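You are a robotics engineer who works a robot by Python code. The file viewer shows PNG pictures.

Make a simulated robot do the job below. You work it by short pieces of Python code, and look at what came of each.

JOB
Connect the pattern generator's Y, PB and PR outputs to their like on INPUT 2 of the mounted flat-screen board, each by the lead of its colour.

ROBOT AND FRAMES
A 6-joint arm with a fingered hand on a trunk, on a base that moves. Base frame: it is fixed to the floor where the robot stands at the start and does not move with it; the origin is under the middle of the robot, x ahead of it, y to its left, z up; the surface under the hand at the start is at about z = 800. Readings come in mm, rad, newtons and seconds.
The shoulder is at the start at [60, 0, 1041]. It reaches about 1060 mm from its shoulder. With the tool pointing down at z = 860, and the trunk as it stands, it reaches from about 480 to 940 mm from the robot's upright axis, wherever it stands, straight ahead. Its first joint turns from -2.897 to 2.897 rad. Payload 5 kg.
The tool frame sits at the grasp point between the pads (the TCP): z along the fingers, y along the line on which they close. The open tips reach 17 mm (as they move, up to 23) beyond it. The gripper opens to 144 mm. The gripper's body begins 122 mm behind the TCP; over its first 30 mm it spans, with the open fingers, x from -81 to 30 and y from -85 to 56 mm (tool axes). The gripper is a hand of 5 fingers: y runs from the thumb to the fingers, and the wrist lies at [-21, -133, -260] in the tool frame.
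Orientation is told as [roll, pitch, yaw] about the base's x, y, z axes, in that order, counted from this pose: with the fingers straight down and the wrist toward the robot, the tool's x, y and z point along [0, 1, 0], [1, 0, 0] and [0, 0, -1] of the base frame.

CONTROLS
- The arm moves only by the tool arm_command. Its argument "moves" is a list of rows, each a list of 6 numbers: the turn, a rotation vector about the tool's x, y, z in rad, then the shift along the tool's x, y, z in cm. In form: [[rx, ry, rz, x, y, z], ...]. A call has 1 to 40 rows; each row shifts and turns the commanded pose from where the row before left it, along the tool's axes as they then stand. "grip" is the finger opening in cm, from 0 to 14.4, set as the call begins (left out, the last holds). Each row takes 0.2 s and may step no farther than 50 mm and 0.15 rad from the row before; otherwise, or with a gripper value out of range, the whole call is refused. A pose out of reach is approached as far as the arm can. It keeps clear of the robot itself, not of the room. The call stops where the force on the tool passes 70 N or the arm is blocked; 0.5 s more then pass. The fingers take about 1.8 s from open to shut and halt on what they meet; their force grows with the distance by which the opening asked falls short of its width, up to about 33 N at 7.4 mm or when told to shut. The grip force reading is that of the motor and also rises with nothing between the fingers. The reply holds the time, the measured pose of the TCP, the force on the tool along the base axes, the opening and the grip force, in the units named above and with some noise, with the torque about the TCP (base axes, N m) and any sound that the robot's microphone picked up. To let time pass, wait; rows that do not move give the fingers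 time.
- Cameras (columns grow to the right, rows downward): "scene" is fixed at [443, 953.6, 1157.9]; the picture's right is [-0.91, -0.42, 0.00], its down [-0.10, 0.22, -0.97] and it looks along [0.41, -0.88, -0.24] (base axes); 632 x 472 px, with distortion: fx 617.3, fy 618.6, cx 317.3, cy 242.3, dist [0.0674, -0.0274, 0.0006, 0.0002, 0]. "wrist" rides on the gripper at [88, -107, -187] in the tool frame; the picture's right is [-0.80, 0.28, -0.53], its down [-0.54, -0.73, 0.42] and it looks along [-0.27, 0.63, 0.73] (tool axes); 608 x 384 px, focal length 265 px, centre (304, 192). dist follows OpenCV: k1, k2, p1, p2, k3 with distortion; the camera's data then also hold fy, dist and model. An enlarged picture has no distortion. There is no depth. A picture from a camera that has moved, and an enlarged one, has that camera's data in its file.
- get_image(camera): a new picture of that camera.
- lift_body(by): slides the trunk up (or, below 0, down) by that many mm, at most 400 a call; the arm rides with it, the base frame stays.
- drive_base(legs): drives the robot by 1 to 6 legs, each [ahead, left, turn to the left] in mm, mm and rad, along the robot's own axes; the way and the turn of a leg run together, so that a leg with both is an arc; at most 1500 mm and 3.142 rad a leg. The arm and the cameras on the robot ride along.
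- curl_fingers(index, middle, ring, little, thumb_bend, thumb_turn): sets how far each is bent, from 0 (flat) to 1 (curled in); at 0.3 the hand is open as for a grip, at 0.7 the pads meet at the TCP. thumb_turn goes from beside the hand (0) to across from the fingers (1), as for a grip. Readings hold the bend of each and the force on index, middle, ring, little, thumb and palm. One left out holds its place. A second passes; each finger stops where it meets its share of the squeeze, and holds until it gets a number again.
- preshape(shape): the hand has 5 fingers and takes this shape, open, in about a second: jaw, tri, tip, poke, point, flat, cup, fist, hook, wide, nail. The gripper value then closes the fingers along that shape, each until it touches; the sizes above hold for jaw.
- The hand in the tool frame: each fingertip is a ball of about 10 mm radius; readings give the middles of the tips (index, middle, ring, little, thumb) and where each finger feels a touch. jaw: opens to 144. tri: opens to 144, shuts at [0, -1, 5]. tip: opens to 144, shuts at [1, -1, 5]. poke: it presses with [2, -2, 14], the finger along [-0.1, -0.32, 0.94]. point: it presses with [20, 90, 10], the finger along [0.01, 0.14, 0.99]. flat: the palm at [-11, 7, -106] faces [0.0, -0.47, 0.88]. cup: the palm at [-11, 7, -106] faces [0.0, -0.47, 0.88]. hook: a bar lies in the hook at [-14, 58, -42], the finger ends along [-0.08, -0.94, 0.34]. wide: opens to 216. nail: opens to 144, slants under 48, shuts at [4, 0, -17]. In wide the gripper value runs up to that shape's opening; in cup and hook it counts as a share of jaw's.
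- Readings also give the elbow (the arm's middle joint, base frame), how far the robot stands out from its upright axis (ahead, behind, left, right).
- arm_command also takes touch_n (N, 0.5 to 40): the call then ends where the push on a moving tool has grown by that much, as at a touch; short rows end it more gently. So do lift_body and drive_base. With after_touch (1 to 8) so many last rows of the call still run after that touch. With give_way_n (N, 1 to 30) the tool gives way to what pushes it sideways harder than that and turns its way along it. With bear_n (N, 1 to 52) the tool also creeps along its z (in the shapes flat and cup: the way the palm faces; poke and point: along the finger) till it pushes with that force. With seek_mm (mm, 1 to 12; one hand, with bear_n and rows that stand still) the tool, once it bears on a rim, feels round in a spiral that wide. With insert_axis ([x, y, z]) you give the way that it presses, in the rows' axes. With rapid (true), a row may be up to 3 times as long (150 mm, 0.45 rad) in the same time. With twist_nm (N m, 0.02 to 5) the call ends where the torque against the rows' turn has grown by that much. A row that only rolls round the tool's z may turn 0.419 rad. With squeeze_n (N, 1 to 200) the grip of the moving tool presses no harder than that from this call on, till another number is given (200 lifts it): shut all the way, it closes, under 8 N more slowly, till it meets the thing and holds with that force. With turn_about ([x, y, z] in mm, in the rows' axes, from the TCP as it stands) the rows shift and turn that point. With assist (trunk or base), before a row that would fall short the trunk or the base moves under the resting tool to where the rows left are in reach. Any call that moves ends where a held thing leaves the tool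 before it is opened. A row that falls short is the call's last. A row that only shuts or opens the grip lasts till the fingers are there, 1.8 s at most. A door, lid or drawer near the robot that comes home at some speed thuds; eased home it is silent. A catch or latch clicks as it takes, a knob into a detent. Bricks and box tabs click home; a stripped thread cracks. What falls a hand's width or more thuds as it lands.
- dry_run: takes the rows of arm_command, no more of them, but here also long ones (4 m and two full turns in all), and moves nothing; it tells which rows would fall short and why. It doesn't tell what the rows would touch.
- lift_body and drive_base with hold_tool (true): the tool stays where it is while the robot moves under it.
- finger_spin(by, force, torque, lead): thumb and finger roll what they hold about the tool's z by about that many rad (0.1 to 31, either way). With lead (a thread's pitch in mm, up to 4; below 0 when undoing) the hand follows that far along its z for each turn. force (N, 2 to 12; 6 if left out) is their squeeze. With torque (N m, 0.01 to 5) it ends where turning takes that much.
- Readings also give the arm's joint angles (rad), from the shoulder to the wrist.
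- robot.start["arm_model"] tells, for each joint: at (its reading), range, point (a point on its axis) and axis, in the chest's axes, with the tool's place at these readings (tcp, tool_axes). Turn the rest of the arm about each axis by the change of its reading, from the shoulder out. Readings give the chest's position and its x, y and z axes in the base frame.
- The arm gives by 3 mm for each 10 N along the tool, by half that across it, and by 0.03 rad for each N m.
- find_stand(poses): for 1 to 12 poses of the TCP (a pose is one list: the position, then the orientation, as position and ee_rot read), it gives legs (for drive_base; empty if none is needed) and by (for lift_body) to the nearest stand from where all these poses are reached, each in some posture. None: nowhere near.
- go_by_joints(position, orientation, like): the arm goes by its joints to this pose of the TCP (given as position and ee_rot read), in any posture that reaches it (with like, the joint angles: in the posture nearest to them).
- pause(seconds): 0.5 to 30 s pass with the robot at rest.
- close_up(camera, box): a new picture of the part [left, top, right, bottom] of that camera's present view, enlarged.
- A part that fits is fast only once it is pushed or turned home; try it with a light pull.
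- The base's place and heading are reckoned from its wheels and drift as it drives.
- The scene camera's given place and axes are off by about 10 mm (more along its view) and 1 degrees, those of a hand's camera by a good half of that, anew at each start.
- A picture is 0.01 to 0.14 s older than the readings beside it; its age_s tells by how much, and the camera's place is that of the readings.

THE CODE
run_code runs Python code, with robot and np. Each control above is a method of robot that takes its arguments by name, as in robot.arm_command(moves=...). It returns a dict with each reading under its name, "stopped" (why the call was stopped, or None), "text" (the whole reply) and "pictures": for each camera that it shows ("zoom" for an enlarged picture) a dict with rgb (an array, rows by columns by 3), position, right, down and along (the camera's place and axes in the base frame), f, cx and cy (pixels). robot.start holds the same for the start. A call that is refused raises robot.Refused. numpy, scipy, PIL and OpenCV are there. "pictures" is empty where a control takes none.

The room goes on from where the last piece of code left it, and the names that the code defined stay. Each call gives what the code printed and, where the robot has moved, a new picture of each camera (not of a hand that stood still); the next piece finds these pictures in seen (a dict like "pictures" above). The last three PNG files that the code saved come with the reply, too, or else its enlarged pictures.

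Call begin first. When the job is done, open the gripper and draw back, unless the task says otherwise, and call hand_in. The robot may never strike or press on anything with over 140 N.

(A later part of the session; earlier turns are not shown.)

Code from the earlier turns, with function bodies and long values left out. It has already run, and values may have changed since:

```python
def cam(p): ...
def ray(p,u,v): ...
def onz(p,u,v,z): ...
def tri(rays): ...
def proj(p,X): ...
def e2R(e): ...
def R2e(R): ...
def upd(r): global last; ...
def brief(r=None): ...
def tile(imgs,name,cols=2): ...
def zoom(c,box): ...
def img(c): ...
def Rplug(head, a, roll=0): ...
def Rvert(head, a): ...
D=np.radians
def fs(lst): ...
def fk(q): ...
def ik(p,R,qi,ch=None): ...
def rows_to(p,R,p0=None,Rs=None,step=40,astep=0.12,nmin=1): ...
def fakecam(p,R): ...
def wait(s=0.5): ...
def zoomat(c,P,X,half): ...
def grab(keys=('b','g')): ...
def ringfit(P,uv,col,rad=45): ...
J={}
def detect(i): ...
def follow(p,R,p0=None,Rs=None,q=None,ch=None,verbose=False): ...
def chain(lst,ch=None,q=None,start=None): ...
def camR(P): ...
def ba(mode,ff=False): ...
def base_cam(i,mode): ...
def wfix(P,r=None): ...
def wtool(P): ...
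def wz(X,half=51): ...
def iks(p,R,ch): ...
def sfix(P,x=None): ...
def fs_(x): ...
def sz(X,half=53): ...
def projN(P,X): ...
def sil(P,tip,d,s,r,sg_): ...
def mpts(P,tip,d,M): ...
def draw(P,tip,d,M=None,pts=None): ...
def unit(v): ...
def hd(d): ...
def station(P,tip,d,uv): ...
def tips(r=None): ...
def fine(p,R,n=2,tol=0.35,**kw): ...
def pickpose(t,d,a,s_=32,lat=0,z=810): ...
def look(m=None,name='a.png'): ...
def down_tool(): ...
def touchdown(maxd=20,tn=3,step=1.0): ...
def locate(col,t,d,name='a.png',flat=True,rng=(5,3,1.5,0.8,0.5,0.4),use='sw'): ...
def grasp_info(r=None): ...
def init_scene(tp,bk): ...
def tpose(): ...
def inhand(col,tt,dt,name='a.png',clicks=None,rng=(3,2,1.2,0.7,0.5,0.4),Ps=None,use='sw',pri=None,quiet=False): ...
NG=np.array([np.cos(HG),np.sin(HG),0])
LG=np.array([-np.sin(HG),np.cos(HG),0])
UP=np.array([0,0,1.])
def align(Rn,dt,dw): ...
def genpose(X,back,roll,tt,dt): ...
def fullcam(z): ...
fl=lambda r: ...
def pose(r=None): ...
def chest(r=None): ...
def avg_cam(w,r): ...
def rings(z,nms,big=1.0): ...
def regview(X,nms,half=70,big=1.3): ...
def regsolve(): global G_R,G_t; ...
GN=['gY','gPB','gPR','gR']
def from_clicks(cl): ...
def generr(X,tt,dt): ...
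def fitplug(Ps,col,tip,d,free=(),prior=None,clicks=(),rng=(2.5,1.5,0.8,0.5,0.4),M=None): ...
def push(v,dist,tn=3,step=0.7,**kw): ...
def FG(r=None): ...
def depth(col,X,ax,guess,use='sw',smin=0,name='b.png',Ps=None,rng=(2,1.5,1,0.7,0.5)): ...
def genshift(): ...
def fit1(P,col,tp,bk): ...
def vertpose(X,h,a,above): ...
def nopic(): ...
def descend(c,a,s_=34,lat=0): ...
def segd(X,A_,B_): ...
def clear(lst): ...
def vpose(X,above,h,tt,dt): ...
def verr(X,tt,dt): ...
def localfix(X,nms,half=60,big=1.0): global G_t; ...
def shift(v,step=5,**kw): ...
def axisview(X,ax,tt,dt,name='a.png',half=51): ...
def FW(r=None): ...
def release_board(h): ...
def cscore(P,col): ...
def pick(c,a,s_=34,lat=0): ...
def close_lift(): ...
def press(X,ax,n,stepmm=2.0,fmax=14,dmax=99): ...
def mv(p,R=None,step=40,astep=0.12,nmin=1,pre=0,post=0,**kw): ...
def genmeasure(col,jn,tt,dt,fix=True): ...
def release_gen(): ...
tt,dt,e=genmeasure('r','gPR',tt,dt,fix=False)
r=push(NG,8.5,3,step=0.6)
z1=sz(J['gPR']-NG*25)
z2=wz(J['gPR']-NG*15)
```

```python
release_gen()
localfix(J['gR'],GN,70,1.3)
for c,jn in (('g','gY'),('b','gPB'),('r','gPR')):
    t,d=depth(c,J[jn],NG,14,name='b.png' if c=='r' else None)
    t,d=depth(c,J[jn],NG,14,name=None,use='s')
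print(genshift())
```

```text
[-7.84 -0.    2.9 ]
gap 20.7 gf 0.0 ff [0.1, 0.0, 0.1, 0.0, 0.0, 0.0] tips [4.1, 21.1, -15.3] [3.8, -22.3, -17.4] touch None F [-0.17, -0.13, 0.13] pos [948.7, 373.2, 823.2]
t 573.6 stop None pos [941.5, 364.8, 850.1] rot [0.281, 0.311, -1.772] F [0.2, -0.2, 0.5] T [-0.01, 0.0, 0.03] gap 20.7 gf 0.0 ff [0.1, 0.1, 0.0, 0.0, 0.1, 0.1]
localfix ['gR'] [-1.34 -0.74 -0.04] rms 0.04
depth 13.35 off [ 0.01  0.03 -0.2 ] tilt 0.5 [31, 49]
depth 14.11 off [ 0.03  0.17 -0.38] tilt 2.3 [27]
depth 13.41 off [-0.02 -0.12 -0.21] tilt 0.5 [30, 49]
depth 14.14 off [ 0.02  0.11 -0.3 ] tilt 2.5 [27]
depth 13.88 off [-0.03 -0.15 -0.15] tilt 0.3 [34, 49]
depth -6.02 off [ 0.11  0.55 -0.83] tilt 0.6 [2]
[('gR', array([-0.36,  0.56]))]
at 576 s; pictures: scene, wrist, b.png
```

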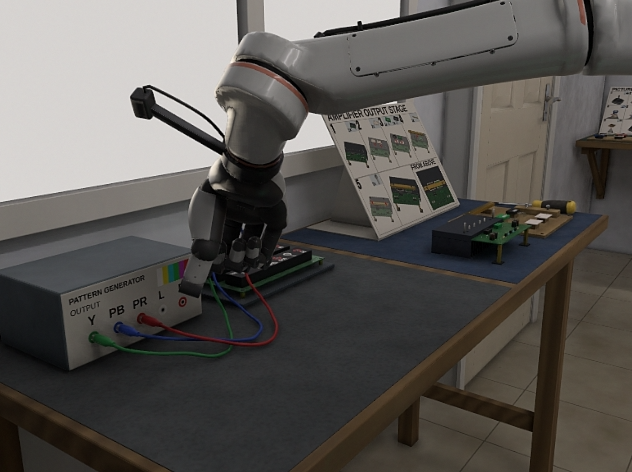

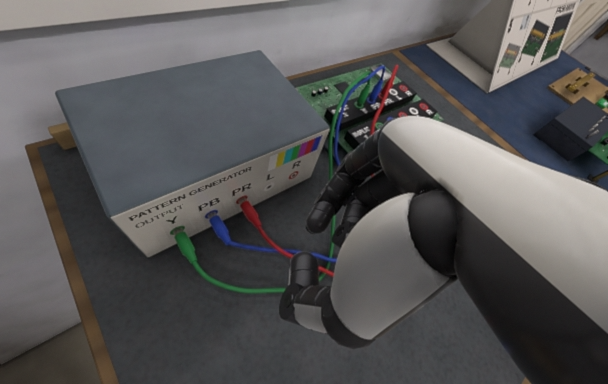

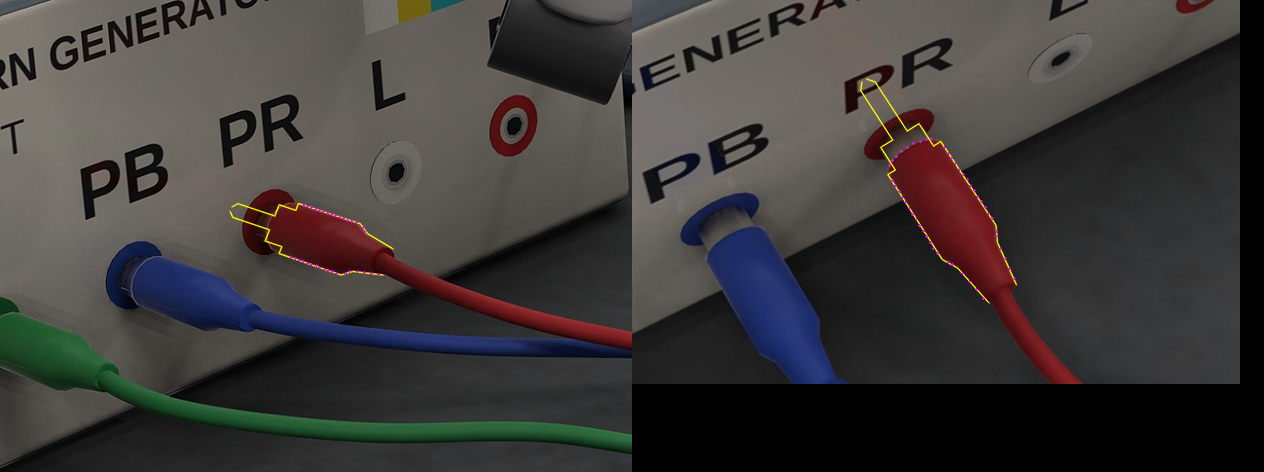

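```python
p,R=pose();w0=(p+UP*90-NG*30,R);w1=(np.array([790,150,1010.]),Rplug(D(60),D(10)))
chain([w0,w1]);mv(*w0,step=25);mv(*w1,step=30)
upd(robot.arm_command(moves=[[0]*6],grip=8.0,squeeze_n=200));wait(5)
zb=wz(J['2PB']+UP*15,62);zg=wz(J['gPB']-NG*15,62)
sb=sz(J['2PB']+UP*15,60);sg2=sz(J['gPR']-NG*10,75)
tile([sg2['rgb'],sb['rgb'],zg['rgb'],zb['rgb']],'a.png')
for c,jn in (('g','2Y'),('b','2PB'),('r','2PR')):
    t,d=depth(c,J[jn],-UP,14,name=None,use='s',rng=(1,0.7,0.5));print(t[2])
print(genshift());brief()
```

```text
[843.46 383.87 975.11] [-0.35  0.05  0.    1.49 -0.99  1.51  1.25] {'marg': 0.96, 'm6': 1.31, 'err': 0.0, 'dq': 0.05}
[ 790.  150. 1010.] [ 0.31 -0.12  0.    1.57 -0.32  1.2  -0.06] {'marg': 0.94, 'm6': 1.19, 'err': 0.0, 'dq': 0.12}
depth 14.12 off [ 0.04 -0.21  0.  ] tilt 0.6 [32]
826.2142476030143
depth 13.67 off [0.33 0.09 0.  ] tilt 0.7 [31]
826.3119444936947
depth 13.70 off [-0.15 -0.49  0.  ] tilt 0.3 [48]
826.1584969146678
[('gR', array([-0.36,  0.56]))]
t 586.7 stop None pos [790.0, 151.3, 1008.0] rot [0.177, 0.003, -0.533] F [0.6, 0.4, 0.3] T [-0.03, 0.01, 0.02] gap 80.2 gf 0.1 ff [0.1, 0.0, 0.0, 0.0, 0.0, 0.0]
at 587 s; pictures: scene, wrist, a.png
```

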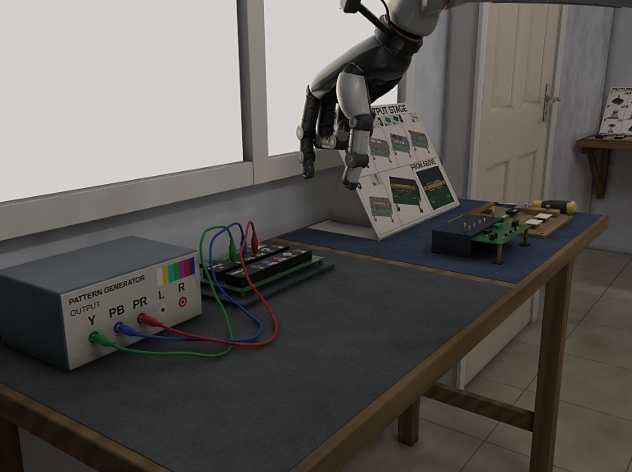

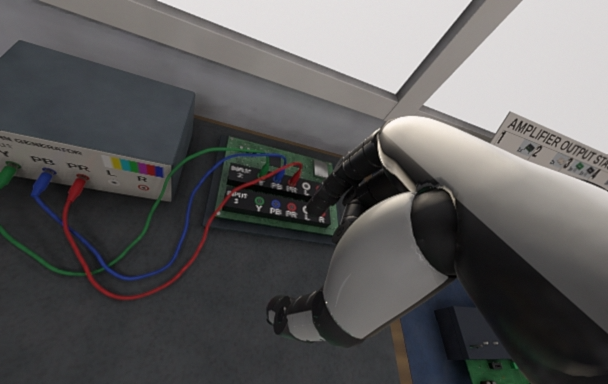

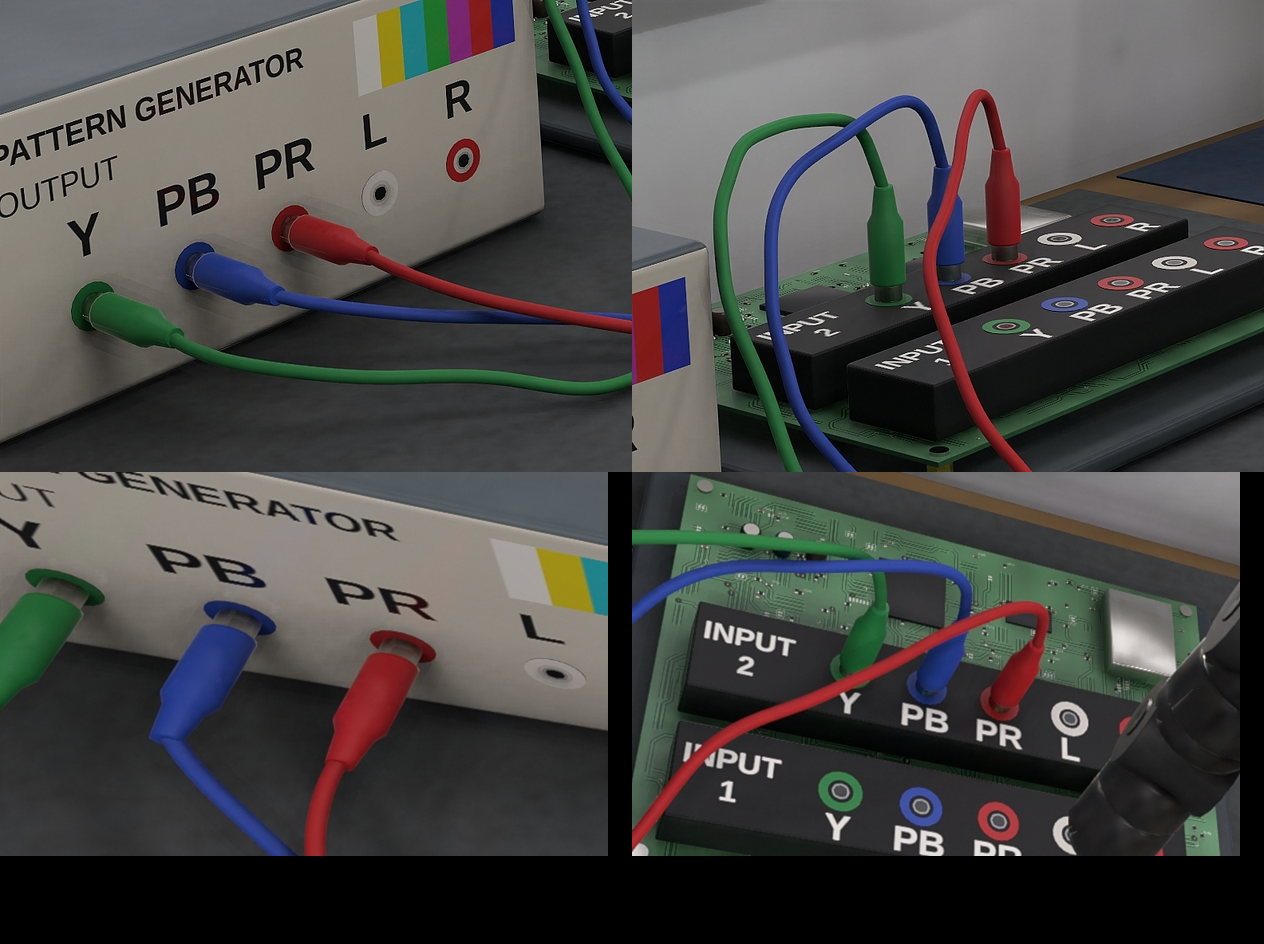

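Request:
hand_in()

```text
Handed in.
```

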